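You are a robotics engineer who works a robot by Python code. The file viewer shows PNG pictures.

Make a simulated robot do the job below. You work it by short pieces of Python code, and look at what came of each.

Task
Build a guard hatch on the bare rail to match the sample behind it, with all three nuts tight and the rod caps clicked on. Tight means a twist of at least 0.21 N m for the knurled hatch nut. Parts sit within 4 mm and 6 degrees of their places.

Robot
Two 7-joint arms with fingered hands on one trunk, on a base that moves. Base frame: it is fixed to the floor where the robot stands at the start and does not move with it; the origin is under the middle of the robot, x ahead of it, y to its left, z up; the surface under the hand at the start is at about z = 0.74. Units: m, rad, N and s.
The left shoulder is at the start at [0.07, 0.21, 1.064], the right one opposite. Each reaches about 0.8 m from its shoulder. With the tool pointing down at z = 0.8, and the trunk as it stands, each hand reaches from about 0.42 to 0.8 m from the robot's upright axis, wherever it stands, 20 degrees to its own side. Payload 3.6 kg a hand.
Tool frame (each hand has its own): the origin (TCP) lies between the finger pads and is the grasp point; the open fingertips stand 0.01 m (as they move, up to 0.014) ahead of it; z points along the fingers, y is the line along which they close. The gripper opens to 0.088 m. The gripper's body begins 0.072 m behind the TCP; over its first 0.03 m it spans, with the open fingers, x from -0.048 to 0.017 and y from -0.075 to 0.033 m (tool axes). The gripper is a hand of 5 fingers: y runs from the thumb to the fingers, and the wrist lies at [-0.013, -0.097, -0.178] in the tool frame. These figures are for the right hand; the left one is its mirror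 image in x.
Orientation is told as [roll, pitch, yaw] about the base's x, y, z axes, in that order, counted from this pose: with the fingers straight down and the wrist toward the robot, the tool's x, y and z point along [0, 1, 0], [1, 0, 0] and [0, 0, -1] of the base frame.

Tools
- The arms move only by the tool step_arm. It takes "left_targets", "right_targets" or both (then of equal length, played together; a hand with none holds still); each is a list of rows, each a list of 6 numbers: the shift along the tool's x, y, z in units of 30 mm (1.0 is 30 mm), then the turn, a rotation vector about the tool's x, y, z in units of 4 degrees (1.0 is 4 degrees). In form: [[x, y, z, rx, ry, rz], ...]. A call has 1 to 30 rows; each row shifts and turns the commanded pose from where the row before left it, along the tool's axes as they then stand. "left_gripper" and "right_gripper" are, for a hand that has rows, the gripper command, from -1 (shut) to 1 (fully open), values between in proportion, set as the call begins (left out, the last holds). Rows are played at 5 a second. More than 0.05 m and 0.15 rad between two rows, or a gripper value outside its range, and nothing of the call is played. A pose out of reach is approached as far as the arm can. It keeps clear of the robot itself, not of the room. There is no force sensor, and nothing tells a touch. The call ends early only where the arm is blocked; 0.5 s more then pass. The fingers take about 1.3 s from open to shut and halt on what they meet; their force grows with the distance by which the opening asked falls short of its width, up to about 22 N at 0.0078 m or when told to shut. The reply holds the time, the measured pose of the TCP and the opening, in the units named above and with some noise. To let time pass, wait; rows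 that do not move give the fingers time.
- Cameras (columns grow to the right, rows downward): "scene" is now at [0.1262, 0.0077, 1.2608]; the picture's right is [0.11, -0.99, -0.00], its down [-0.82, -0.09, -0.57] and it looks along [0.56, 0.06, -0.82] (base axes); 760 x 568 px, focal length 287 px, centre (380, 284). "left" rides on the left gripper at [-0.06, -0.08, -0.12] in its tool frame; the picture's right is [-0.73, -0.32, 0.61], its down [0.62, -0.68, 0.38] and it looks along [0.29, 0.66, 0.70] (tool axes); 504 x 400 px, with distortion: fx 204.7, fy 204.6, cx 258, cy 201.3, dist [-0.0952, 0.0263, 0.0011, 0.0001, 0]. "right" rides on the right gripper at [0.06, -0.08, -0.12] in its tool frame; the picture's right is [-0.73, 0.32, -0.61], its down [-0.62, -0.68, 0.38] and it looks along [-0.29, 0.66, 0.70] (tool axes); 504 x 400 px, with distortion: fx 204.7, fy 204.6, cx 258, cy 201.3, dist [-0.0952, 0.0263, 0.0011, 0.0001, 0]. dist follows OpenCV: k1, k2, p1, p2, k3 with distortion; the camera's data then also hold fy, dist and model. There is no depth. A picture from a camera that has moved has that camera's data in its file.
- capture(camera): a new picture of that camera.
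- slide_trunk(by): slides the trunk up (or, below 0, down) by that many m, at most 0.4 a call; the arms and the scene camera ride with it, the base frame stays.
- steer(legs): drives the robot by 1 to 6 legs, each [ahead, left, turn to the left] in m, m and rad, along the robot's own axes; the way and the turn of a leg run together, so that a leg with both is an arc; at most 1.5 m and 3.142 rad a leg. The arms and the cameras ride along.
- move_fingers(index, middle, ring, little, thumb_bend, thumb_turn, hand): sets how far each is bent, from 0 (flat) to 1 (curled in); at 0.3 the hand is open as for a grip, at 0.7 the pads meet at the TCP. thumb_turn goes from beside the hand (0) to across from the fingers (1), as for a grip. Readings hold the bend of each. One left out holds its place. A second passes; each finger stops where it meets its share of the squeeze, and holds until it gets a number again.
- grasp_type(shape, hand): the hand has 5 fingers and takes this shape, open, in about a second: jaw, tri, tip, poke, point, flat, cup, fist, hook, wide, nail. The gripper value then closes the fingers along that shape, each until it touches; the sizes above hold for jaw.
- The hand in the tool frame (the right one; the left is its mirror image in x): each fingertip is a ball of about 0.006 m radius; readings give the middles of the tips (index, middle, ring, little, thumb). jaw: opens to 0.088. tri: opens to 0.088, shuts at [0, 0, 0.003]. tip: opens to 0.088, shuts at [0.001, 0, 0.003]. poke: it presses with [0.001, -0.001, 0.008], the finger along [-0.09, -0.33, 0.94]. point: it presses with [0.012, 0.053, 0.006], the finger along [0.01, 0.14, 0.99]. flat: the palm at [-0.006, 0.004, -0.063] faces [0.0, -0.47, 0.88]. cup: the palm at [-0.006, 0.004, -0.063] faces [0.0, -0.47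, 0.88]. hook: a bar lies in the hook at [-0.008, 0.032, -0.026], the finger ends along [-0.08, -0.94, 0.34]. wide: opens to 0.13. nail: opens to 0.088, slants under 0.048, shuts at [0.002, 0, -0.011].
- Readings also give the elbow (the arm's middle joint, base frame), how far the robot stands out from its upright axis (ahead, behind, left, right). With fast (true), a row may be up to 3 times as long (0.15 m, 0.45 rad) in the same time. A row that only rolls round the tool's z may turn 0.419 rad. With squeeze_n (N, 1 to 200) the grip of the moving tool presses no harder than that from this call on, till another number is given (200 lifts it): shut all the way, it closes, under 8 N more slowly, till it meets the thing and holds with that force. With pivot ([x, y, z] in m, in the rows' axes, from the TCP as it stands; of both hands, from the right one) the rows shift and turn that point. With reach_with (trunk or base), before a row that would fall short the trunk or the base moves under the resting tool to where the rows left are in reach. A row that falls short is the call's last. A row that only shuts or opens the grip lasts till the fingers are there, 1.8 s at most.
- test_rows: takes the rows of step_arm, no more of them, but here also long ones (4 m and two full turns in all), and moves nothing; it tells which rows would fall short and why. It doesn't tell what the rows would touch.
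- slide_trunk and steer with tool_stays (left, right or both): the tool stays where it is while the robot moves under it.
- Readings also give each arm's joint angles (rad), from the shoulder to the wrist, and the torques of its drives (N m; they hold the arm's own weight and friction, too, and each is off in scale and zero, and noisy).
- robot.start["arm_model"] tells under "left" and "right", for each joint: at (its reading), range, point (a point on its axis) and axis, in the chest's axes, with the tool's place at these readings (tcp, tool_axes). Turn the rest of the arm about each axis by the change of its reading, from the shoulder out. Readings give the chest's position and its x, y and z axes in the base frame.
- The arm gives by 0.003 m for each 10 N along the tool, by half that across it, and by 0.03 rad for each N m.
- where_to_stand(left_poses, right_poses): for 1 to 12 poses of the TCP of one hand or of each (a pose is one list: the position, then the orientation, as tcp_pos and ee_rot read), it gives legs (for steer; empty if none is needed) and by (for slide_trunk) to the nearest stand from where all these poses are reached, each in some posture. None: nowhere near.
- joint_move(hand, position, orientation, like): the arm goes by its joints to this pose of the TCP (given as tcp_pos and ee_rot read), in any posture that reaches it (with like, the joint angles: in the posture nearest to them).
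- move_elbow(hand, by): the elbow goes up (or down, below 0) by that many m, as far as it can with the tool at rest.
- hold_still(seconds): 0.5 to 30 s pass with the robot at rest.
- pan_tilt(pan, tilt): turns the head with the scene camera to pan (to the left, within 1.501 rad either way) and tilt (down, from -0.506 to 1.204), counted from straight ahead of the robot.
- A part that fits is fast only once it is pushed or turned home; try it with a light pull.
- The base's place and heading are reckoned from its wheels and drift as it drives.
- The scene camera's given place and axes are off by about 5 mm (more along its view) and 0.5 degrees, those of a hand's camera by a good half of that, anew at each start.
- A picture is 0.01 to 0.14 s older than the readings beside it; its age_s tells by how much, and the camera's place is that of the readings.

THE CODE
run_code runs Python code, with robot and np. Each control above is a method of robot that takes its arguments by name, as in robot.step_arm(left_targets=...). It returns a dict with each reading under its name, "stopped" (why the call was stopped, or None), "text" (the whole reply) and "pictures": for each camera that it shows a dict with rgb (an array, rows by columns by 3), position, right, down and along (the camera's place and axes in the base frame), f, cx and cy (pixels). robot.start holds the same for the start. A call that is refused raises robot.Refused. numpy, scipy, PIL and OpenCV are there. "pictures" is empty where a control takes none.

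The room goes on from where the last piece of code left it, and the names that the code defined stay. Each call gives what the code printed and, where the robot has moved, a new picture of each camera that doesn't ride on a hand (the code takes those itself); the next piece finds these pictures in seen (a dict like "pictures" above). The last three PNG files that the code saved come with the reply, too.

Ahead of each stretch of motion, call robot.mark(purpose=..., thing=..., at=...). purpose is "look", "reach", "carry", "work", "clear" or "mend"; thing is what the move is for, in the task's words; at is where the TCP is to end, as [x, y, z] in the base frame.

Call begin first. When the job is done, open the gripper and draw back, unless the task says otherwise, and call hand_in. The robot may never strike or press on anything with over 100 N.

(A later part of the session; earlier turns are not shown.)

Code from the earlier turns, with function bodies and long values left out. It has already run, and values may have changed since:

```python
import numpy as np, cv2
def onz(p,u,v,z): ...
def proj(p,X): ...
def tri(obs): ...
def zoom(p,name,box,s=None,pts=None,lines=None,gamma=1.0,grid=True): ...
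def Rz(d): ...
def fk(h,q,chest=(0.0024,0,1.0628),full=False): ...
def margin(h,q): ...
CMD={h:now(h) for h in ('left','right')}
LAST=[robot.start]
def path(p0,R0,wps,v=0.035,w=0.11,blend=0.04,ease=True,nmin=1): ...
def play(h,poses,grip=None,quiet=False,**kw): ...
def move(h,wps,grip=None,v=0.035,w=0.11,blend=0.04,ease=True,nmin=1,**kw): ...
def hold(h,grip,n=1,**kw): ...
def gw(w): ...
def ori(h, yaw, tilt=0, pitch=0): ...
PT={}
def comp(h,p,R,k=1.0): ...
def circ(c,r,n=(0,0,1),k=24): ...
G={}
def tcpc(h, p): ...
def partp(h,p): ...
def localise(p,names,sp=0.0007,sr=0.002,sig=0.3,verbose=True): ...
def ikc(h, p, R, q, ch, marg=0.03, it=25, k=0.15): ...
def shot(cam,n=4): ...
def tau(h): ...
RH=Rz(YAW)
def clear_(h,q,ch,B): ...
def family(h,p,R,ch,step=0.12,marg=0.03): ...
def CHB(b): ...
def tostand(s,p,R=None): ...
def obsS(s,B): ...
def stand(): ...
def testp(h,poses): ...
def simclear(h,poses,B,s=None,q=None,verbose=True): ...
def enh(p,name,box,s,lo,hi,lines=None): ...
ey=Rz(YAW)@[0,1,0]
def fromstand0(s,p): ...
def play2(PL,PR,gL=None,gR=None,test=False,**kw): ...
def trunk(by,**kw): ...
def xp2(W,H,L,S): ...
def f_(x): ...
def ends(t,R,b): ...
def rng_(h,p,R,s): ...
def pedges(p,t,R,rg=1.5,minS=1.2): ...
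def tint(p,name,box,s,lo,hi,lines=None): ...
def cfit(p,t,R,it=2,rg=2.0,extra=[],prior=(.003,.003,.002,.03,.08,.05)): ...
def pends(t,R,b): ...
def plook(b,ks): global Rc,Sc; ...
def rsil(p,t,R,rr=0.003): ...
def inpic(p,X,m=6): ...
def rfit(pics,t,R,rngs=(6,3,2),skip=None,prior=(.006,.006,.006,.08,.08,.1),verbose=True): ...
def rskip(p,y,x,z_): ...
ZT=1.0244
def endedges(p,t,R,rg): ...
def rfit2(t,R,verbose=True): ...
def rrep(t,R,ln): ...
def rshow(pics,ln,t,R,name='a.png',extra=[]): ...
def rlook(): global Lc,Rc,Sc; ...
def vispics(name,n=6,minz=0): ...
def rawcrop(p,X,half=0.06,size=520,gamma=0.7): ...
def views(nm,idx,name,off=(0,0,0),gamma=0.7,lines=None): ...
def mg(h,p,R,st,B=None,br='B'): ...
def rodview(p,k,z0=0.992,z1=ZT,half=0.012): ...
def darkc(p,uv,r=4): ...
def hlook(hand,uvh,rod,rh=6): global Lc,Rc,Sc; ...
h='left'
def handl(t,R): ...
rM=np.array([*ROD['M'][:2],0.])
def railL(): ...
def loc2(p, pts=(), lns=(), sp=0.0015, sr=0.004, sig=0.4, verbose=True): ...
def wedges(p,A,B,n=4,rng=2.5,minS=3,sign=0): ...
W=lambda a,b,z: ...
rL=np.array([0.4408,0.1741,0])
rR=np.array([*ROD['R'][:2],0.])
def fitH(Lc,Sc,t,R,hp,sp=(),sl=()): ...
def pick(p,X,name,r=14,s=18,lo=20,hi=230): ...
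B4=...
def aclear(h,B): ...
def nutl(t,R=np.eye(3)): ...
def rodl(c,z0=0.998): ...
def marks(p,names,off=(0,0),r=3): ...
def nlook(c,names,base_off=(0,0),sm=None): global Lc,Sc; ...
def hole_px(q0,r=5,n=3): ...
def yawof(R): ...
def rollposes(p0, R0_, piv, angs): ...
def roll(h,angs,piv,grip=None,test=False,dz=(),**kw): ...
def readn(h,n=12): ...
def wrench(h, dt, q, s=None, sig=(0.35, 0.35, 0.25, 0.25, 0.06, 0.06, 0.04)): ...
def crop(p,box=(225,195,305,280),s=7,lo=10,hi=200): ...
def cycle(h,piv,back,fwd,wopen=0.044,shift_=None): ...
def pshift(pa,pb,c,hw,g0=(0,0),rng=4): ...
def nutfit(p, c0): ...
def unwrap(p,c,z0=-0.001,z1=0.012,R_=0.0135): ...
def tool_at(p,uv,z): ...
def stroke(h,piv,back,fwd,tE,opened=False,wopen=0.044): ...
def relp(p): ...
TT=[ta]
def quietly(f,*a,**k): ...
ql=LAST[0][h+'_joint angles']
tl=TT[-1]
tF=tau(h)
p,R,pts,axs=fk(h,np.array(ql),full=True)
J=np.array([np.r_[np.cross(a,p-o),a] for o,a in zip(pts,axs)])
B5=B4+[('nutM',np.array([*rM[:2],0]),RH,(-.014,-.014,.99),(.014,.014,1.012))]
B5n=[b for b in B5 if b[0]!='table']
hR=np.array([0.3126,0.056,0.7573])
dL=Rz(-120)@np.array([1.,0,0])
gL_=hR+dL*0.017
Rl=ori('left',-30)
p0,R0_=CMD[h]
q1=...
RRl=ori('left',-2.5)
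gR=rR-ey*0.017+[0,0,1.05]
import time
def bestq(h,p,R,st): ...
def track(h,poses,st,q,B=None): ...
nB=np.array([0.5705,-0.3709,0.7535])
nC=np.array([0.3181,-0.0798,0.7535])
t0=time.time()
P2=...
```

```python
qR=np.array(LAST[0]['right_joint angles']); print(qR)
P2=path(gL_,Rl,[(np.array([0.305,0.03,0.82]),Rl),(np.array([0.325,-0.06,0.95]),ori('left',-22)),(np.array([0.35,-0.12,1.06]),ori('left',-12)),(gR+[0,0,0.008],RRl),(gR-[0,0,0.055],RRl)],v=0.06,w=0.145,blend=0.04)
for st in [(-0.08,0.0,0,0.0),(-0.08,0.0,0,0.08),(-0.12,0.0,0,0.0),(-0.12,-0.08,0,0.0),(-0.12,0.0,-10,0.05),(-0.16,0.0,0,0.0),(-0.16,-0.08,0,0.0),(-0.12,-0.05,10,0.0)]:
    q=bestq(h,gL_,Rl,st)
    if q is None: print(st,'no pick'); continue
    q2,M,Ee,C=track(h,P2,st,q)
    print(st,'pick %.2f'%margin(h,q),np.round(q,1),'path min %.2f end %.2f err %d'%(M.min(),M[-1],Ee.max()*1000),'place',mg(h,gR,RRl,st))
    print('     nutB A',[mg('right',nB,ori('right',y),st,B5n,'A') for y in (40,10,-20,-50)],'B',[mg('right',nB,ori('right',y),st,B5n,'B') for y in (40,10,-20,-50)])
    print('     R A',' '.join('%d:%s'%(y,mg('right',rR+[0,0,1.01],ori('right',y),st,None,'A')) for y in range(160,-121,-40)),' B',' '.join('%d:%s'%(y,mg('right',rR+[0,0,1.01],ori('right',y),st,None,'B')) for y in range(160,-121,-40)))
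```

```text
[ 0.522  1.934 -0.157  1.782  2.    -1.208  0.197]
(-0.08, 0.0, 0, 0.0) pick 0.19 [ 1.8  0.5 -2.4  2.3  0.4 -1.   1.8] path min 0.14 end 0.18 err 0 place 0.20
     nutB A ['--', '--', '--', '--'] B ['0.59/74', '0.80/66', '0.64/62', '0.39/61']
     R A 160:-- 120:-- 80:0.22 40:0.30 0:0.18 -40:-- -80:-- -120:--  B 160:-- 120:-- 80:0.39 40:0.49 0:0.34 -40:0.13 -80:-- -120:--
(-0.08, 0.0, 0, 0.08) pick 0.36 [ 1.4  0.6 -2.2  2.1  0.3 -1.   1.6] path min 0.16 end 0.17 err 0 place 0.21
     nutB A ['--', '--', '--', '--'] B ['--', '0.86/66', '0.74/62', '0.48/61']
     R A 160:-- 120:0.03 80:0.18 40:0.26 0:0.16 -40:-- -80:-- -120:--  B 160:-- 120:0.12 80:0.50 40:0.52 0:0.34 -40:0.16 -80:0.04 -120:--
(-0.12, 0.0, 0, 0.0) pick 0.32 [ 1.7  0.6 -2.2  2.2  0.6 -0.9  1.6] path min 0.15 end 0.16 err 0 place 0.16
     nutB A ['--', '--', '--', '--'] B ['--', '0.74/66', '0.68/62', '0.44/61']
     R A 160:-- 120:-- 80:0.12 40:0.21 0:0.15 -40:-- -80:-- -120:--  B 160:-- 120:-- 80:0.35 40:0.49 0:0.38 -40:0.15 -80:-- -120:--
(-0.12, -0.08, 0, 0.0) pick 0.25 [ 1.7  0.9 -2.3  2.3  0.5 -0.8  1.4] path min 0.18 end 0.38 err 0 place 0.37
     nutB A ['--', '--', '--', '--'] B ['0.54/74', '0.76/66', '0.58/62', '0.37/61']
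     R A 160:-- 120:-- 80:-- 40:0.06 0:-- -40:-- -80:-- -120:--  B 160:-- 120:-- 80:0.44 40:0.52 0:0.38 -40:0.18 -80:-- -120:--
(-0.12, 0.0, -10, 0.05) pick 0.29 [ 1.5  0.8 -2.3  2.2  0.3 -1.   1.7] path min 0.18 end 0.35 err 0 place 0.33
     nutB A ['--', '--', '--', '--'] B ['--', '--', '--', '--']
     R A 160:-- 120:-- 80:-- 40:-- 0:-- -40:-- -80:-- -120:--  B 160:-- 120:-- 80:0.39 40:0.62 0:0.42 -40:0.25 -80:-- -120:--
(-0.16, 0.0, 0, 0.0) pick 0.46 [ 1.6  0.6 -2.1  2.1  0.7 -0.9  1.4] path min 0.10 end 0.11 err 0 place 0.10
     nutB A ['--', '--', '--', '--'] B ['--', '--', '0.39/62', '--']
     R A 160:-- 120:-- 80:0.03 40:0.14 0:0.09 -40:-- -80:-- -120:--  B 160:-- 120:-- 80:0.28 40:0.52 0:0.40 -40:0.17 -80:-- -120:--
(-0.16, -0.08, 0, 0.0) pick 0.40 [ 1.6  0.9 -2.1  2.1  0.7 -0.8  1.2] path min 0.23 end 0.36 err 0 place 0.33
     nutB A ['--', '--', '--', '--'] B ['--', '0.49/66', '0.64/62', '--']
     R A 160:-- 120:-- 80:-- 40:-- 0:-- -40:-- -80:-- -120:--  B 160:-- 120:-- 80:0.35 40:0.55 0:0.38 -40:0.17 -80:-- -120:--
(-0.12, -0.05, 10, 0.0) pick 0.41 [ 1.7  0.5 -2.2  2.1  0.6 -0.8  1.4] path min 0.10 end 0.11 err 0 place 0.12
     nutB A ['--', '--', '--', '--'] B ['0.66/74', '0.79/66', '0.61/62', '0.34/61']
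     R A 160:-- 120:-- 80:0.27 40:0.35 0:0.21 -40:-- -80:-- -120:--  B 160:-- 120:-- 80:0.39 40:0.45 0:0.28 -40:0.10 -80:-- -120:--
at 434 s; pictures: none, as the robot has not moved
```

```python
for b in [(-0.08,0.0,0),(-0.06,-0.03,0),(-0.08,-0.05,5)]:
    for tz in (0.06,):
        st=(*b,tz); q=bestq(h,gL_,Rl,st); q2,M,Ee,C=track(h,P2,st,q,B5n)
        print(st,'pick %.2f'%margin(h,q),'path min %.2f end %.2f err %d clear %d'%(M.min(),M[-1],Ee.max()*1000,C[:-1].min()*1000),'nutB',[mg('right',nB,ori('right',y),st,B5n,'B') for y in (30,10,-20)],'cap3',[mg(h,np.array([0.3006,0.4069,0.753]),ori(h,y),st,B5n) for y in (30,0,-30)])
    for tz in (0.06,0.16,0.26):
        st=(*b,tz); print('   ',tz,' '.join('%d:%s'%(y,mg('right',rR+[0,0,1.01],ori('right',y),st,None,'B')) for y in range(160,-121,-20)))
```

```text
(-0.08, 0.0, 0, 0.06) pick 0.31 path min 0.17 end 0.17 err 0 clear 18 nutB ['0.67/71', '0.88/66', '0.72/62'] cap3 ['0.35/179', '0.44/222', '0.58/218']
    0.06 160:-- 140:-- 120:0.10 100:0.29 80:0.47 60:0.57 40:0.53 20:0.45 0:0.33 -20:0.23 -40:0.16 -60:0.10 -80:0.03 -100:-- -120:--
    0.16 160:-- 140:0.05 120:0.23 100:0.43 80:0.59 60:0.64 40:0.52 20:0.43 0:0.37 -20:0.25 -40:0.15 -60:0.13 -80:0.03 -100:-- -120:--
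    0.26 160:-- 140:0.13 120:0.32 100:0.52 80:0.69 60:0.74 40:0.61 20:0.53 0:0.38 -20:0.23 -40:0.15 -60:0.12 -80:0.06 -100:0.03 -120:--
(-0.06, -0.03, 0, 0.06) pick 0.22 path min 0.09 end 0.26 err 0 clear 18 nutB ['0.85/71', '0.88/66', '0.63/62'] cap3 ['0.37/179', '0.48/222', '0.50/218']
    0.06 160:-- 140:-- 120:0.17 100:0.38 80:0.52 60:0.57 40:0.45 20:0.38 0:0.36 -20:0.23 -40:0.17 -60:0.13 -80:0.05 -100:-- -120:--
    0.16 160:-- 140:0.13 120:0.32 100:0.48 80:0.63 60:0.55 40:0.44 20:0.36 0:0.34 -20:0.24 -40:0.15 -60:0.14 -80:0.06 -100:-- -120:--
    0.26 160:0.06 140:0.20 120:0.40 100:0.56 80:0.70 60:0.65 40:0.53 20:0.47 0:0.34 -20:0.22 -40:0.16 -60:0.13 -80:0.07 -100:0.03 -120:--
(-0.08, -0.05, 5, 0.06) pick 0.32 path min 0.20 end 0.23 err 0 clear 18 nutB ['0.86/71', '0.87/66', '0.65/62'] cap3 ['0.50/179', '0.61/222', '0.81/218']
    0.06 160:-- 140:-- 120:0.17 100:0.38 80:0.52 60:0.56 40:0.46 20:0.40 0:0.33 -20:0.24 -40:0.14 -60:0.08 -80:-- -100:-- -120:--
    0.16 160:-- 140:0.13 120:0.31 100:0.48 80:0.61 60:0.56 40:0.45 20:0.38 0:0.32 -20:0.22 -40:0.14 -60:0.11 -80:0.04 -100:-- -120:--
    0.26 160:0.06 140:0.20 120:0.40 100:0.58 80:0.71 60:0.66 40:0.55 20:0.48 0:0.33 -20:0.20 -40:0.15 -60:0.12 -80:0.06 -100:0.03 -120:--
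at 434 s; pictures: none, as the robot has not moved
```

```python
Rn=ori('left',-62); p0,R0_=CMD[h]; e0=np.array([-0.005,0.004,0.001])
P1=path(p0,R0_,[(p0+[0,0,0.045],R0_),(np.array([0.40,-0.04,1.06]),ori('left',-118)),(np.array([0.315,-0.08,0.99]),ori('left',-85)),(nC+[-0.002,0,0.12],Rn),(nC+[0,0,0.045]-e0,Rn)],v=0.042,w=0.145,blend=0.04)
print(len(P1),testp(h,P1)); q1=simclear(h,P1+[(nC,Rn)],B5n)
RLs=ori('left',-66)
P2=path(nC,Rn,[(nC+[0,0,0.05],Rn),(np.array([0.325,-0.07,0.98]),ori('left',-80)),(np.array([0.38,-0.02,1.07]),ori('left',-90)),(rL+[0,-0.03,1.065],ori('left',-75)),(rL+[0,0,1.043],RLs)],v=0.042,w=0.145,blend=0.05)
q2=simclear(h,P2,B5n,q=q1)
q3=simclear(h,[(rL+[0,0,1.012],ori('left',y)) for y in range(-66,-241,-12)],B5n,q=q2)
```

```text
14 every row is in reach
[(0, 0.56, 44, 'palm/rodM'), (0, 0.49, 70, 'palm/rodM'), (0, 0.43, 78, 'palm/rodM'), (0, 0.37, 86, 'palm/rodM'), (0, 0.32, 87, 'palm/rodM'), (0, 0.29, 77, 'palm/top'), (0, 0.28, 69, 'palm/top'), (0, 0.3, 64, 'palm/top'), (0, 0.37, 52, 'palm/top'), (0, 0.34, 35, 'flange/handle'), (0, 0.33, 33, 'flange/handle'), (0, 0.42, 23, 'elbow/hinge'), (0, 0.51, 13, 'elbow/hinge'), (0, 0.55, 10, 'elbow/hinge'), (0, 0.67, 13, 'elbow/hinge')] 
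 q [ 0.43  0.34 -1.66  1.32 -0.31 -0.74  1.46]
[(0, 0.61, 11, 'elbow/hinge'), (0, 0.51, 15, 'elbow/hinge'), (0, 0.46, 26, 'flange/handle'), (0, 0.42, 20, 'flange/handle'), (0, 0.38, 32, 'palm/handle'), (0, 0.31, 49, 'palm/handle'), (0, 0.21, 66, 'palm/handle'), (0, 0.14, 82, 'palm/rodM'), (0, 0.09, 86, 'palm/rodM'), (0, 0.03, 87, 'palm/rodM'), (6, 0.03, 90, 'palm/rodM'), (7, 0.03, 96, 'palm/hinge'), (3, 0.03, 81, 'palm/rodL'), (1, 0.03, 66, 'palm/rodL'), (0, 0.03, 60, 'palm/rodL')] 
 q [ 1.05  1.76 -1.91  2.48  0.36 -0.46  0.79]
[(0, 0.11, 29, 'palm/rodL'), (0, 0.17, 29, 'palm/rodL'), (0, 0.22, 29, 'palm/rodL'), (0, 0.28, 29, 'palm/rodL'), (0, 0.34, 29, 'palm/rodL'), (0, 0.39, 29, 'palm/rodL'), (0, 0.43, 29, 'palm/rodL'), (0, 0.4, 29, 'palm/rodL'), (0, 0.26, 29, 'palm/rodL'), (0, 0.13, 29, 'palm/rodL'), (0, 0.03, 29, 'palm/rodL'), (0, 0.03, 29, 'palm/rodL'), (0, 0.03, 29, 'palm/rodL'), (0, 0.03, 29, 'palm/rodL'), (0, 0.04, 29, 'palm/rodL')] 
 q [ 1.63  0.94 -2.36  2.06  1.71 -1.37 -2.44]
at 434 s; pictures: scene
```

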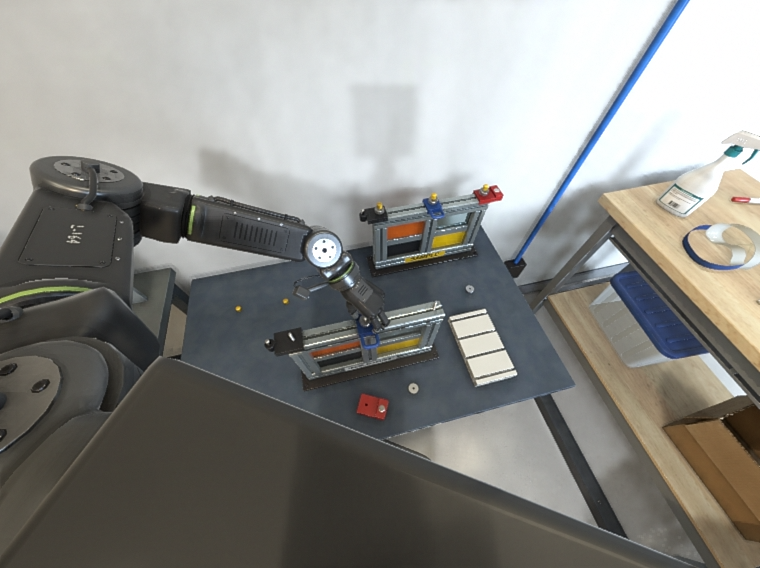

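```python
for yw in (-25,-38):
    Rn=ori('left',yw)
    P1=path(p0,R0_,[(p0+[0,0,0.045],R0_),(np.array([0.395,-0.05,1.06]),ori('left',-118)),(np.array([0.31,-0.095,0.98]),ori('left',-80)),(nC+[-0.008,-0.005,0.12],ori('left',yw-20)),(nC+[0,0,0.045]-e0,Rn)],v=0.042,w=0.145,blend=0.04)
    print(len(P1),testp(h,P1)); q1=simclear(h,P1+[(nC,Rn)],B5n)
    RLs=ori('left',-88)
    P2=path(nC,Rn,[(nC+[0,0,0.03],Rn),(nC+[-0.008,-0.005,0.12],ori('left',yw-20)),(np.array([0.31,-0.095,0.98]),ori('left',-80)),(np.array([0.39,-0.04,1.07]),ori('left',-105)),(rL+[0.005,-0.03,1.062],ori('left',-100)),(rL+[0,0,1.043],RLs)],v=0.042,w=0.145,blend=0.05)
    q2=simclear(h,P2,B5n,q=q1)
```

```text
16 every row is in reach
[(0, 0.56, 45, 'palm/rodM'), (0, 0.49, 71, 'palm/rodM'), (0, 0.42, 82, 'palm/rodM'), (0, 0.37, 92, 'palm/rodM'), (0, 0.33, 87, 'palm/top'), (0, 0.31, 74, 'palm/top'), (0, 0.31, 66, 'palm/top'), (0, 0.34, 63, 'palm/top'), (0, 0.29, 58, 'palm/top'), (0, 0.22, 50, 'palm/top'), (0, 0.17, 49, 'palm/top'), (0, 0.12, 41, 'elbow/hinge'), (0, 0.1, 35, 'elbow/hinge'), (0, 0.1, 38, 'elbow/hinge'), (0, 0.12, 48, 'elbow/hinge'), (0, 0.14, 56, 'fore/handle'), (0, 0.28, 61, 'palm/rail')] 
 q [ 0.23  0.17 -1.39  1.21 -0.43 -1.13  1.77]
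[(0, 0.23, 62, 'palm/panels'), (0, 0.18, 64, 'palm/panels'), (0, 0.17, 54, 'palm/top'), (0, 0.18, 50, 'palm/top'), (0, 0.19, 49, 'palm/top'), (0, 0.21, 49, 'palm/top'), (0, 0.22, 54, 'palm/top'), (0, 0.25, 61, 'palm/top'), (0, 0.28, 70, 'palm/top'), (0, 0.24, 87, 'palm/top'), (0, 0.23, 91, 'palm/rodM'), (0, 0.19, 86, 'palm/rodM'), (0, 0.15, 84, 'palm/rodM'), (0, 0.14, 94, 'palm/rodM'), (0, 0.15, 93, 'palm/rodL'), (0, 0.16, 77, 'palm/rodL'), (0, 0.15, 64, 'palm/rodL'), (0, 0.14, 60, 'palm/rodL')] 
 q [ 0.73  1.74 -1.53  2.37  1.22 -0.31 -0.26]
15 every row is in reach
[(0, 0.56, 44, 'palm/rodM'), (0, 0.49, 71, 'palm/rodM'), (0, 0.43, 81, 'palm/rodM'), (0, 0.38, 91, 'palm/rodM'), (0, 0.34, 90, 'palm/top'), (0, 0.32, 77, 'palm/top'), (0, 0.31, 67, 'palm/top'), (0, 0.33, 64, 'palm/top'), (0, 0.33, 58, 'palm/top'), (0, 0.29, 49, 'palm/top'), (0, 0.27, 43, 'flange/handle'), (0, 0.26, 31, 'elbow/hinge'), (0, 0.25, 26, 'elbow/hinge'), (0, 0.26, 30, 'elbow/hinge'), (0, 0.26, 35, 'elbow/hinge'), (0, 0.39, 46, 'elbow/hinge')] 
 q [ 0.32  0.24 -1.54  1.27 -0.37 -1.02  1.7 ]
[(0, 0.34, 44, 'elbow/hinge'), (0, 0.3, 36, 'elbow/hinge'), (0, 0.29, 32, 'elbow/hinge'), (0, 0.28, 36, 'elbow/hinge'), (0, 0.28, 46, 'flange/handle'), (0, 0.28, 53, 'palm/top'), (0, 0.32, 62, 'palm/top'), (0, 0.26, 74, 'palm/top'), (0, 0.24, 92, 'palm/top'), (0, 0.23, 90, 'palm/rodM'), (0, 0.18, 85, 'palm/rodM'), (0, 0.15, 85, 'palm/rodM'), (0, 0.14, 96, 'palm/rodM'), (0, 0.15, 91, 'palm/rodL'), (0, 0.16, 76, 'palm/rodL'), (0, 0.15, 64, 'palm/rodL'), (0, 0.14, 60, 'palm/rodL')] 
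 q [ 1.03  1.74 -1.81  2.37  1.25 -0.37 -0.32]
at 434 s; pictures: scene
```

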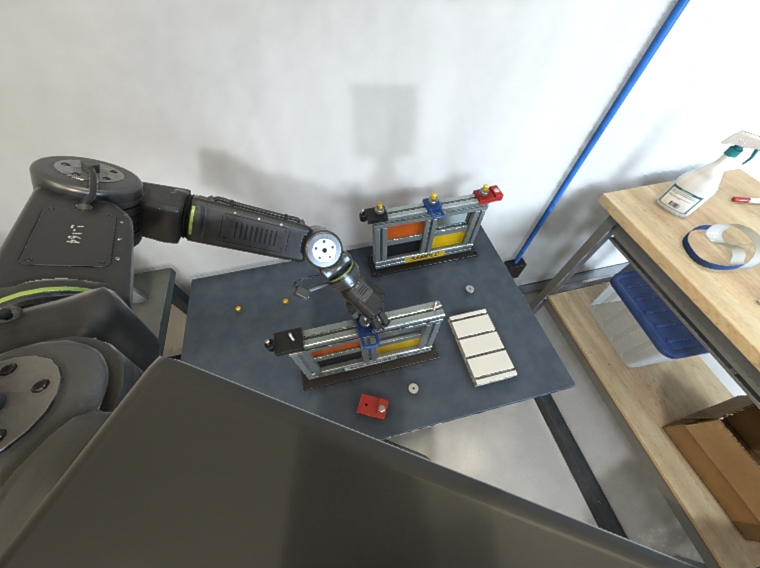

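```python
Rn=ori('left',-28)
P1=path(p0,R0_,[(p0+[0,0,0.045],R0_),(np.array([0.395,-0.05,1.06]),ori('left',-118)),(np.array([0.31,-0.095,0.98]),ori('left',-80)),(nC+[-0.008,-0.005,0.12],ori('left',-48)),(nC+[0,0,0.045]-e0,Rn)],v=0.042,w=0.145,blend=0.04)
robot.mark(purpose='reach',thing='nut',at=[float(x) for x in nC])
r=play(h,P1[:10],gw(0.046)); aclear(h,B5n)
q1=simclear(h,P1[10:]+[(nC,Rn)],B5n)
```

```text
left t=436.2 stop: None p [ 0.3047 -0.0887  0.9479] err mm [-5.4  3.1  1.8] rot err deg [-0.36 -0.01  0.01] w 0.045 bend [0.49, 0.49, 0.95, 0.97, 0.5, 1.0]
    q [0.777, 0.539, -1.759, 2.112, 0.058, -1.199, 1.244] tau [7.82, 0.08, 3.88, 2.63, -0.37, 0.06, 0.09] elbow [0.4594, 0.2439, 1.1783] chest z 1.3808
left arm clearance 61 mm palm/top
[(0, 0.19, 48, 'palm/top'), (0, 0.15, 41, 'elbow/hinge'), (0, 0.12, 31, 'elbow/hinge'), (0, 0.12, 32, 'elbow/hinge'), (0, 0.14, 40, 'elbow/hinge'), (0, 0.15, 47, 'elbow/hinge'), (0, 0.29, 60, 'palm/rail')] 
 q [ 0.27  0.2  -1.45  1.25 -0.4  -1.12  1.76]
at 436 s; pictures: scene
```

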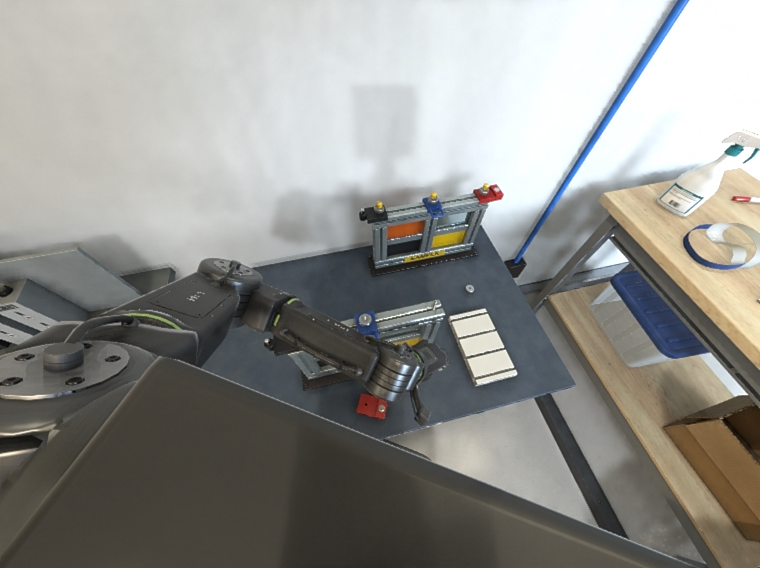

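```python
s=stand(); ch=CHB((0,0,s[3])); Bs=obsS(s,B5n)
for p,R in P1[10:]+[(nC,Rn)]:
    a,b=tostand(s,p,R); F=sorted([q for q in family(h,a,b,ch) if margin(h,q)>0.02 and q[1]<1.57 and q[2]<0],key=lambda q:q[0])
    print(np.round(p,3),[(round(q[0],2),round(q[1],2),round(q[5],2),round(clear_(h,q,ch,Bs)[0]*1000)) for q in F][::max(1,len(F)//8)])
```

```text
[ 0.31  -0.089  0.919] [(np.float64(-0.49), np.float64(-0.31), np.float64(-0.99), 48), (np.float64(-0.35), np.float64(-0.02), np.float64(-1.07), 48), (np.float64(-0.16), np.float64(0.23), np.float64(-1.13), 48), (np.float64(0.09), np.float64(0.41), np.float64(-1.18), 48), (np.float64(0.38), np.float64(0.5), np.float64(-1.21), 44), (np.float64(0.68), np.float64(0.51), np.float64(-1.23), 48), (np.float64(0.97), np.float64(0.42), np.float64(-1.22), 48), (np.float64(1.23), np.float64(0.26), np.float64(-1.19), 48)]
[ 0.31  -0.087  0.892] [(np.float64(-0.51), np.float64(-0.35), np.float64(-0.85), 50), (np.float64(-0.39), np.float64(-0.08), np.float64(-0.96), 50), (np.float64(-0.21), np.float64(0.17), np.float64(-1.07), 50), (np.float64(0.03), np.float64(0.35), np.float64(-1.16), 50), (np.float64(0.31), np.float64(0.45), np.float64(-1.23), 45), (np.float64(0.6), np.float64(0.46), np.float64(-1.27), 40), (np.float64(0.89), np.float64(0.39), np.float64(-1.28), 50), (np.float64(1.14), np.float64(0.22), np.float64(-1.26), 50)]
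[ 0.312 -0.085  0.863] [(np.float64(-0.48), np.float64(-0.31), np.float64(-0.77), 50), (np.float64(-0.4), np.float64(-0.13), np.float64(-0.87), 50), (np.float64(-0.3), np.float64(0.04), np.float64(-0.97), 50), (np.float64(-0.17), np.float64(0.18), np.float64(-1.06), 50), (np.float64(-0.01), np.float64(0.3), np.float64(-1.14), 50), (np.float64(0.17), np.float64(0.37), np.float64(-1.21), 50), (np.float64(0.35), np.float64(0.41), np.float64(-1.26), 40), (np.float64(0.54), np.float64(0.41), np.float64(-1.29), 31), (np.float64(0.73), np.float64(0.37), np.float64(-1.31), 43), (np.float64(0.9), np.float64(0.29), np.float64(-1.32), 50), (np.float64(1.06), np.float64(0.18), np.float64(-1.3), 50), (np.float64(1.19), np.float64(0.03), np.float64(-1.27), 50)]
[ 0.317 -0.084  0.833] [(np.float64(-0.46), np.float64(-0.37), np.float64(-0.67), 56), (np.float64(-0.39), np.float64(-0.19), np.float64(-0.79), 56), (np.float64(-0.3), np.float64(-0.03), np.float64(-0.91), 56), (np.float64(-0.17), np.float64(0.12), np.float64(-1.02), 56), (np.float64(-0.03), np.float64(0.23), np.float64(-1.12), 56), (np.float64(0.14), np.float64(0.31), np.float64(-1.2), 56), (np.float64(0.32), np.float64(0.35), np.float64(-1.26), 44), (np.float64(0.5), np.float64(0.35), np.float64(-1.3), 29), (np.float64(0.67), np.float64(0.31), np.float64(-1.33), 35), (np.float64(0.84), np.float64(0.24), np.float64(-1.33), 36), (np.float64(0.99), np.float64(0.13), np.float64(-1.31), 43), (np.float64(1.11), np.float64(-0.01), np.float64(-1.27), 53)]
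[ 0.321 -0.084  0.808] [(np.float64(-0.4), np.float64(-0.33), np.float64(-0.67), 58), (np.float64(-0.32), np.float64(-0.16), np.float64(-0.81), 58), (np.float64(-0.22), np.float64(-0.0), np.float64(-0.94), 58), (np.float64(-0.1), np.float64(0.13), np.float64(-1.06), 58), (np.float64(0.05), np.float64(0.22), np.float64(-1.15), 58), (np.float64(0.22), np.float64(0.28), np.float64(-1.23), 58), (np.float64(0.39), np.float64(0.3), np.float64(-1.28), 38), (np.float64(0.56), np.float64(0.28), np.float64(-1.32), 29), (np.float64(0.72), np.float64(0.23), np.float64(-1.33), 25), (np.float64(0.87), np.float64(0.14), np.float64(-1.32), 29), (np.float64(0.99), np.float64(0.02), np.float64(-1.28), 37), (np.float64(1.05), np.float64(-0.06), np.float64(1.25), 42)]
[ 0.323 -0.084  0.798] [(np.float64(-0.38), np.float64(-0.34), np.float64(-0.65), 57), (np.float64(-0.31), np.float64(-0.18), np.float64(-0.8), 57), (np.float64(-0.21), np.float64(-0.03), np.float64(-0.93), 57), (np.float64(-0.09), np.float64(0.1), np.float64(-1.05), 57), (np.float64(0.05), np.float64(0.19), np.float64(-1.15), 57), (np.float64(0.21), np.float64(0.25), np.float64(-1.22), 57), (np.float64(0.38), np.float64(0.27), np.float64(-1.28), 40), (np.float64(0.54), np.float64(0.26), np.float64(-1.31), 30), (np.float64(0.7), np.float64(0.2), np.float64(-1.32), 22), (np.float64(0.85), np.float64(0.12), np.float64(-1.31), 25), (np.float64(0.97), np.float64(-0.0), np.float64(-1.27), 33)]
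[ 0.318 -0.08   0.754] [(np.float64(-0.31), np.float64(-0.36), np.float64(-0.52), 60), (np.float64(-0.26), np.float64(-0.21), np.float64(-0.66), 60), (np.float64(-0.18), np.float64(-0.07), np.float64(-0.8), 60), (np.float64(-0.07), np.float64(0.05), np.float64(-0.91), 60), (np.float64(0.05), np.float64(0.13), np.float64(-1.01), 60), (np.float64(0.2), np.float64(0.19), np.float64(-1.09), 60), (np.float64(0.35), np.float64(0.2), np.float64(-1.15), 50), (np.float64(0.49), np.float64(0.18), np.float64(-1.19), 33), (np.float64(0.64), np.float64(0.13), np.float64(-1.21), 19), (np.float64(0.76), np.float64(0.04), np.float64(-1.2), 15), (np.float64(0.87), np.float64(-0.07), np.float64(-1.17), 23)]
at 436 s; pictures: none, as the robot has not moved
```

```python
r=play(h,P1[10:]); aclear(h,B5n)
Lc=shot('left',8); uv=darkc(Lc,proj(Lc,PT['nutC'])[0],5); tN=onz(Lc,*uv,0.7562); print(tN, tN-PT['nutC'])
q=proj(Lc,PT['nutC'])[0]; enh(Lc,'l.png',(q[0]-50,q[1]-50,q[0]+50,q[1]+50),7,10,230,lines=[circ(tN,0.013)])
```

```text
left t=438.0 stop: None p [ 0.316  -0.0792  0.7992] err mm [-7.1  4.6  1.7] rot err deg [ 0.16  0.05 -0.13] w 0.0451 bend [0.49, 0.49, 0.95, 0.97, 0.5, 1.0]
    q [0.415, 0.278, -1.634, 1.489, -0.244, -1.311, 1.819] tau [5.67, -1.82, 1.94, 2.89, -0.39, -0.19, 0.09] elbow [0.3617, 0.2177, 1.1019] chest z 1.382
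left arm clearance 39 mm elbow/hinge
[ 0.317  -0.0797  0.7562] [-0.0011  0.0001 -0.0005]
at 438 s; pictures: scene, l.png
```

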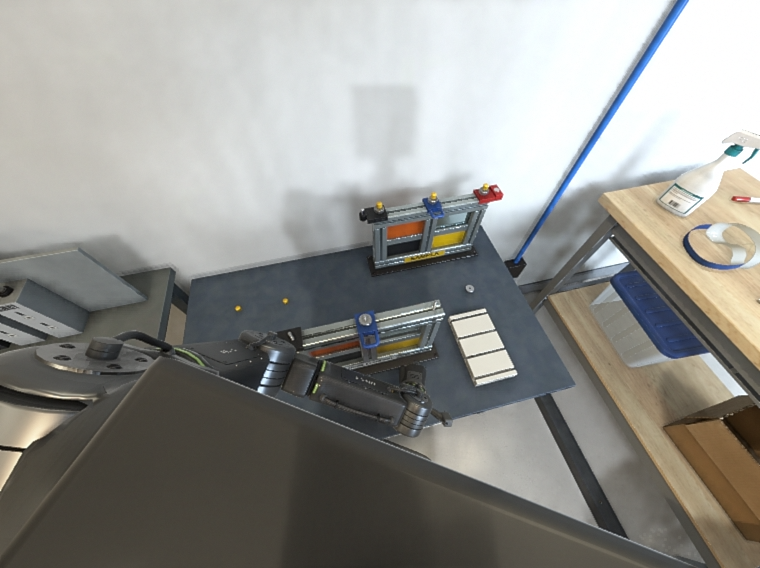

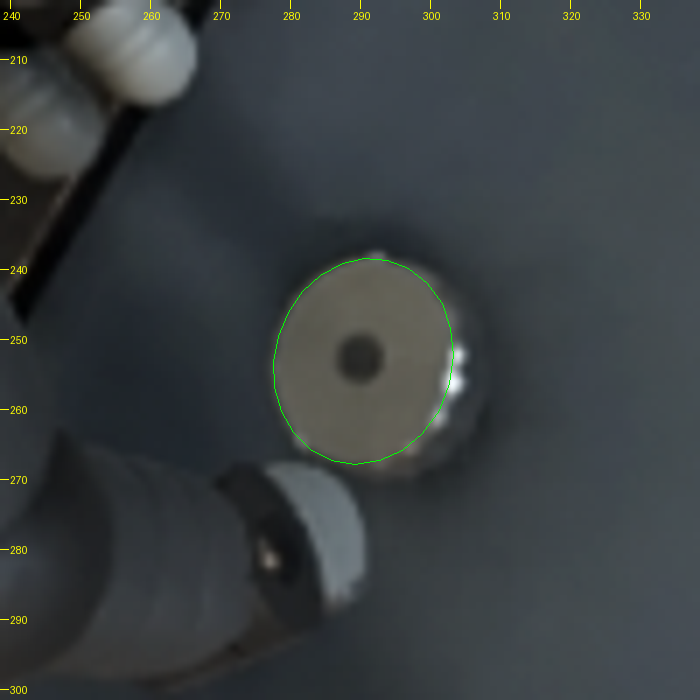

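```python
g=np.array([0.3173,-0.0797,0.7530])+Rn@[-0.0003,0.001,0]; pc,Rc_=comp(h,g,Rn)
r=move(h,[(pc+[0,0,0.025],Rc_),(pc,Rc_)],v=0.015,blend=0.01); aclear(h,B5n)
Lc=shot('left',6); tN=onz(Lc,*darkc(Lc,proj(Lc,tN)[0],6),0.7562); pt,Rt=tcpc(h,Lc); off=Rt.T@(tN-pt); print(off)
if np.hypot(off[0],off[1]+0.001)<0.003 and abs(pt[2]-0.753)<0.002:
    r=hold(h,-1,1,squeeze_n=10); print(r['left_fingertips'])
    Lc=shot('left',8); tN=onz(Lc,*darkc(Lc,(259,243),6),0.7562); pt,Rt=tcpc(h,Lc); print(tN,Rt.T@(tN-pt))
enh(Lc,'l.png',(215,195,305,290),7,10,170,lines=[circ(tN,0.013)])
```

```text
left t=439.5 stop: None p [ 0.3177 -0.0807  0.7532] err mm [-7.5  4.4  1.9] rot err deg [-0.13 -0.25  0.26] w 0.0451 bend [0.49, 0.49, 0.95, 0.97, 0.5, 1.0]
    q [0.374, 0.197, -1.632, 1.244, -0.307, -1.164, 1.892] tau [5.51, -2.24, 1.99, 2.25, -0.4, -0.08, 0.13] elbow [0.3389, 0.2036, 1.095] chest z 1.382
left arm clearance 47 mm elbow/hinge
[-0.0003 -0.0012 -0.003 ]
left t=441.3 stop: None p [ 0.3172 -0.0807  0.7528] err mm [-8.   4.3  1.5] rot err deg [-0.14 -0.23  0.24] w 0.0208 bend [0.63, 0.61, 0.98, 1.0, 0.58, 1.0]
    q [0.372, 0.195, -1.632, 1.241, -0.309, -1.162, 1.894] tau [6.12, -2.09, 1.8, 2.68, -0.4, -0.16, 0.09] elbow [0.3364, 0.1992, 1.0942] chest z 1.382
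[[-0.0082, 0.0139, 0.0038], [0.0071, 0.0162, 0.0027], [0.0203, -0.0056, -0.0514], [0.0299, -0.0061, -0.056], [0.0005, -0.0186, 0.0017]]
[ 0.316  -0.0794  0.7562] [ 0.0006 -0.0016 -0.0034]
at 441 s; pictures: scene, l.png
```

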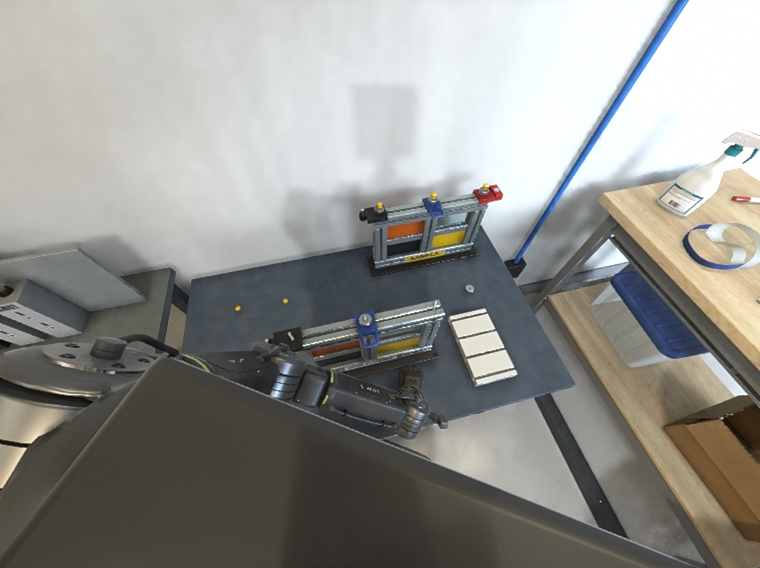

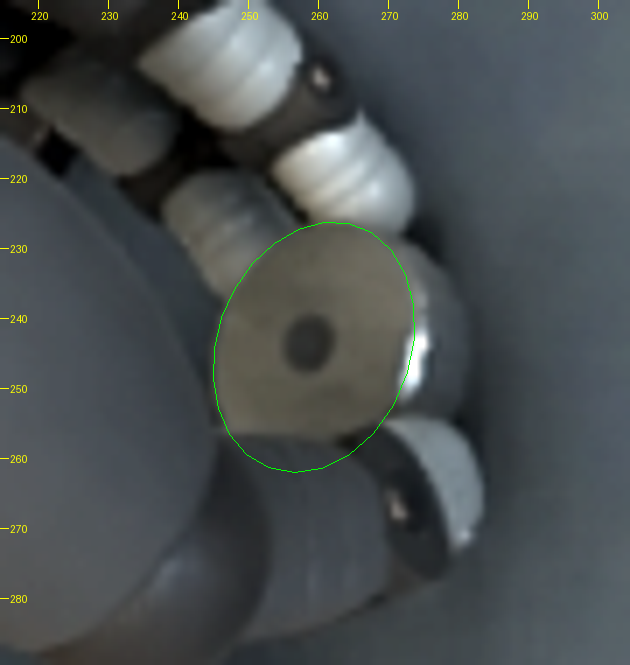

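```python
PT.pop('nutC',None); SM=['nutB','red']
G[h]=(np.array([0.0014,-0.0012,-0.003]),Rt.T@np.eye(3))
RLs=ori('left',-88); p0,R0_=CMD[h]; e0=np.array([-0.0055,0.004,0.0015])
tgt=rL+[0,0,1.0465]-RLs@G[h][0]
P2=path(p0,R0_,[(p0+[0,0,0.03],R0_),(nC+[-0.003,-0.008,0.12],ori('left',-48)),(np.array([0.315,-0.098,0.98]),ori('left',-80)),(np.array([0.395,-0.04,1.07]),ori('left',-105)),(rL+[0.01,-0.035,1.062],ori('left',-100)),(tgt-e0,RLs)],v=0.042,w=0.145,blend=0.05)
print(len(P2),testp(h,P2)); q2=simclear(h,P2,B5n)
```

```text
18 every row is in reach
[(0, 0.22, 42, 'elbow/hinge'), (0, 0.17, 35, 'elbow/hinge'), (0, 0.16, 32, 'elbow/hinge'), (0, 0.17, 35, 'elbow/hinge'), (0, 0.19, 42, 'elbow/hinge'), (0, 0.22, 44, 'palm/top'), (0, 0.26, 50, 'palm/top'), (0, 0.33, 58, 'palm/top'), (0, 0.28, 69, 'palm/top'), (0, 0.25, 88, 'palm/top'), (0, 0.24, 90, 'palm/rodM'), (0, 0.2, 86, 'palm/rodM'), (0, 0.17, 84, 'palm/rodM'), (0, 0.16, 94, 'palm/rodM'), (0, 0.17, 94, 'palm/hinge'), (0, 0.17, 78, 'palm/rodL'), (0, 0.15, 64, 'palm/rodL'), (0, 0.15, 59, 'palm/rodL')] 
 q [ 1.09  1.73 -1.84  2.36  1.26 -0.39 -0.31]
at 441 s; pictures: scene
```

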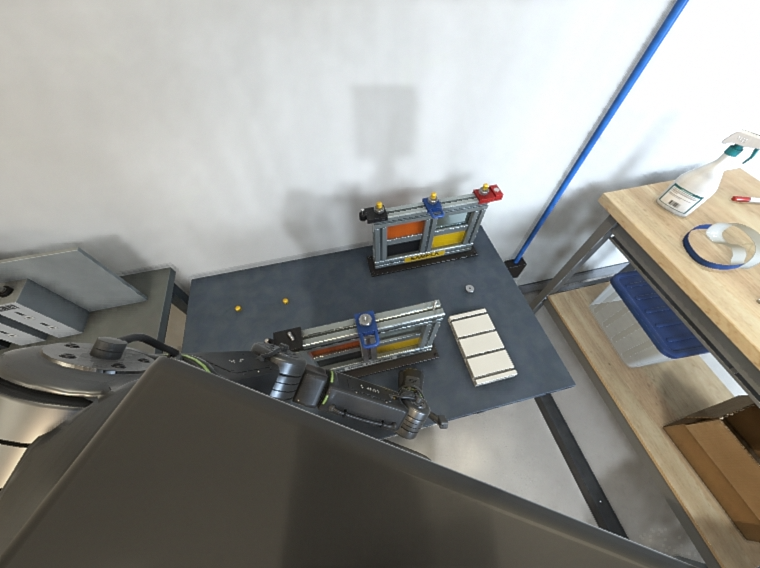

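```python
robot.mark(purpose='carry',thing='nut',at=[float(rL[0]),float(rL[1]),1.012])
r=play(h,P2); print(r['left_fingertips'])
Lc=shot('left',8); Sc=localise(shot('scene',10),SM); t,R=partp(h,Lc)
enh(Lc,'l.png',(215,185,335,300),8,10,170,lines=nutl(t,R)+rodl(rL))
q=proj(Sc,t)[0]; enh(Sc,'s.png',(q[0]-30,q[1]-25,q[0]+30,q[1]+35),14,20,200,lines=nutl(t,R)+rodl(rL))
zoom(Lc,'l2.png',(0,0,504,400),2,gamma=0.7,pts=np.array([PT[k] for k in ['red','scrL','scrR','nutB','scrR2']]+[rM+[0,0,ZT],rR+[0,0,ZT]]))
```

```text
left t=445.5 stop: None p [0.4382 0.173  1.044 ] err mm [-6.8  4.2  2. ] rot err deg [-0.44  0.05  0.04] w 0.0207 bend [0.64, 0.61, 1.0, 1.0, 0.58, 1.0]
    q [1.408, 1.791, -2.128, 2.396, 1.285, -0.45, -0.38] tau [2.39, 2.09, 4.06, 1.67, 0.14, 0.38, 0.12] elbow [0.366, 0.5149, 1.3721] chest z 1.3807
[[-0.0084, 0.0127, 0.0037], [0.0071, 0.0162, 0.0027], [0.0222, -0.004, -0.0552], [0.0319, -0.0047, -0.0598], [0.0005, -0.0186, 0.0017]]
loc scene 2 [-0.  -0.1  0.1] [-0.04 -0.   -0.06] res [0.2 0.1]
part [0.4395 0.1743 1.047 ] [  0.04  -0.07 -60.33]
at 446 s; pictures: scene, l.png, s.png, l2.png
```

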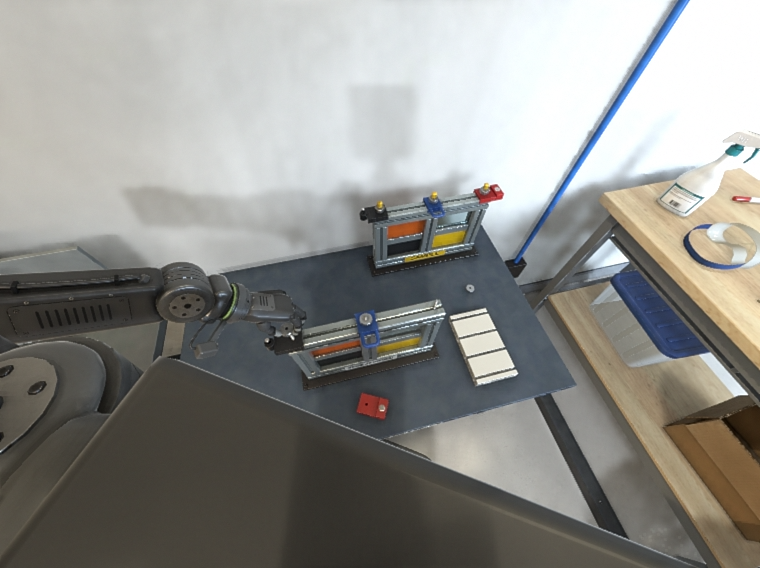

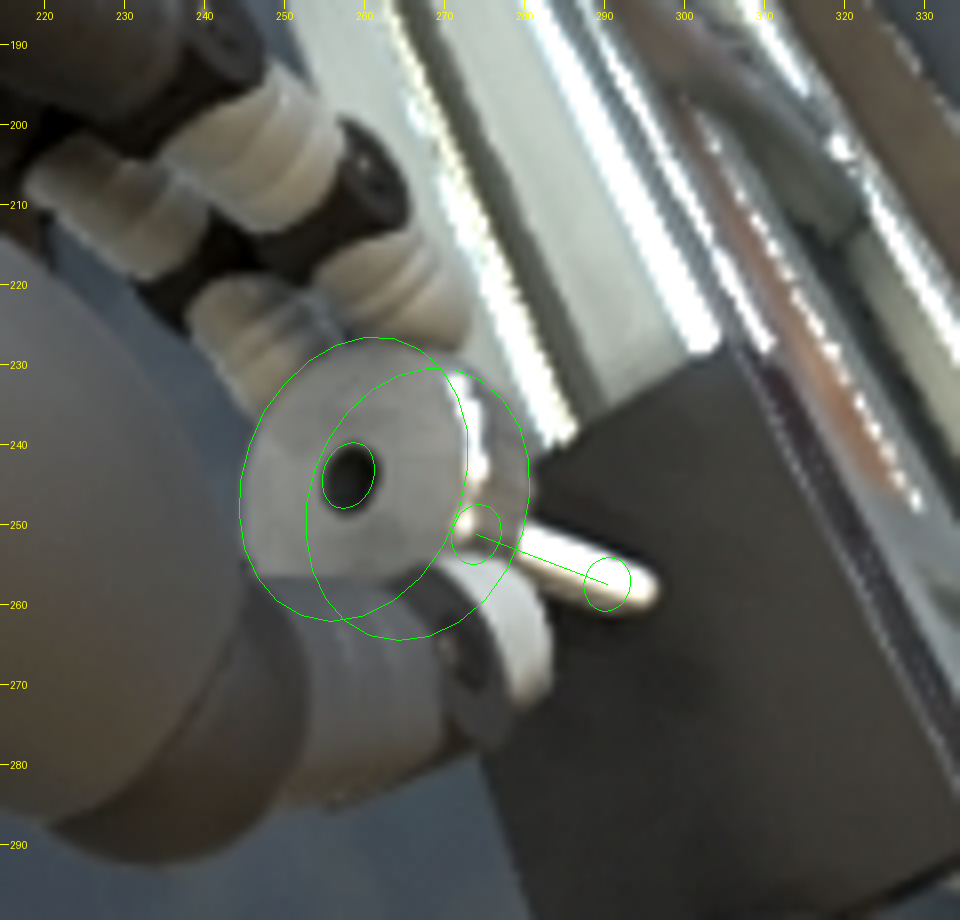

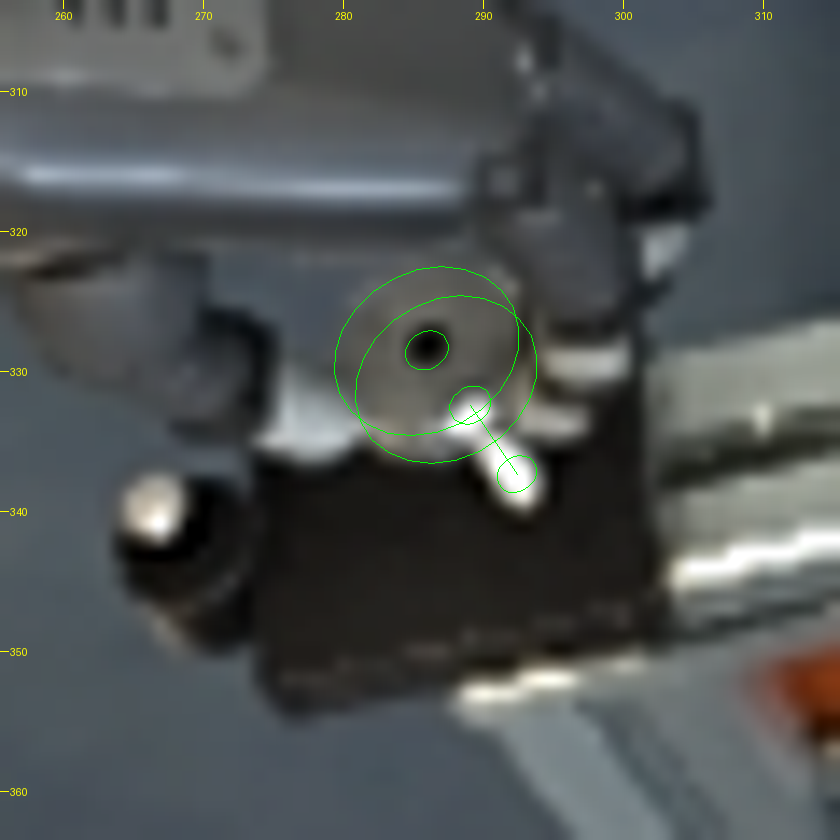

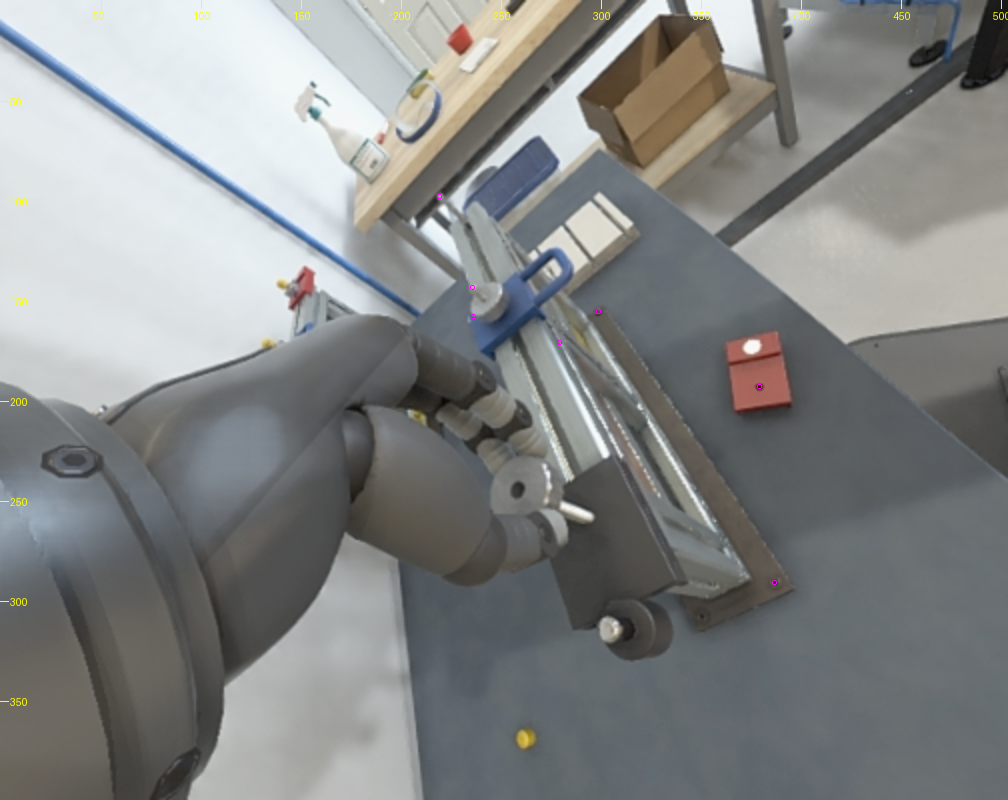

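```python
pts=marks(Lc,['red','scrL','scrL2','scrR'])
pts+=[(rL+[0,0,0.9965],(292.8,257.3))]
lns=[(rL+[0,0,1.008],rL+[0,0,1.018],(281,252.5))]
Lc=loc2(Lc,pts,lns)
hL=darkc(Lc,(258.2,244),5); hS=darkc(Sc,(286,328),3)
print(proj(Sc,[rL+[0,0,0.9965],rL+[0,0,ZT]]),hS)
Xh,rs_=tri([(Lc,*hL),(Sc,*hS)]); print(Xh,rs_,np.round((Xh-rL)*1000,1)); pt,Rt=tcpc(h,Lc); print(Rt.T@(Xh-pt))
```

```text
red [379.3 193. ] [-0.   0.1]
scrL [386.8 290.8] [0.2 0.9]
scrL2 [350.  307.9] [ 0.3 -0.6]
scrR [298.8 155.4] [-0.2  0.9]
loc2 left [1.6 0.6 1.4] [-0.06  0.17 -0.15] res [ 0.   0.2  0.  -1.   0.   0.5  0.3 -0.4 -0.2 -0.   0.2]
[[292.6136 337.6294]
 [289.1    332.4396]] (np.float64(286.10659238813025), np.float64(328.1437325922773))
[0.441  0.1742 1.0465] [0.0004 0.0004] [   0.2    0.1 1046.5]
[ 0.0018 -0.0007 -0.0011]
at 446 s; pictures: none, as the robot has not moved
```

```python
G[h]=(Rt.T@(Xh-pt),Rt.T@np.eye(3)); tau0=tau(h)
p0,R0_=CMD[h]
r=move(h,[(p0+[0,0,-0.012],R0_)],v=0.005); wrench(h,tau(h)-tau0,r['left_joint angles'])
Xh=nlook(rL,['red','scrL2'])
```

```text
left t=446.6 stop: None p [0.4371 0.1728 1.0308] err mm [-7.8  4.   0.8] rot err deg [-0.35  0.01 -0.06] w 0.0207 bend [0.64, 0.61, 1.0, 1.0, 0.58, 1.0]
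    q [1.395, 1.761, -2.155, 2.368, 1.25, -0.408, -0.361] tau [1.66, 1.57, 3.56, 0.92, 0.07, 0.46, 0.12] elbow [0.3725, 0.511, 1.3731] chest z 1.3807
F [0.7 2.8 5.8] M [-0.024 -0.    -0.063] sd Mz 0.071 res [-0.35  0.15  0.06 -0.07  0.02  0.02 -0.01]
red [377.4 190.2] [ 0.8 -0.3]
scrL2 [347.4 307.9] [ 1.8 -0.9]
loc2 left [1.3 0.1 0.7] [-0.   -0.12 -0.01] res [ 0.2 -0.2 -0.6  0.3]
part [0.4404 0.1737 1.0327] [ 0.15 -0.33  0.04]
hole [  -0.1    0.4 1034.4] res [0.7 0.7] px [258.4 244.4] [287.4 330.3] in tool [ 2.2 -1.4 -2.8]
at 447 s; pictures: scene, l.png, s.png
```

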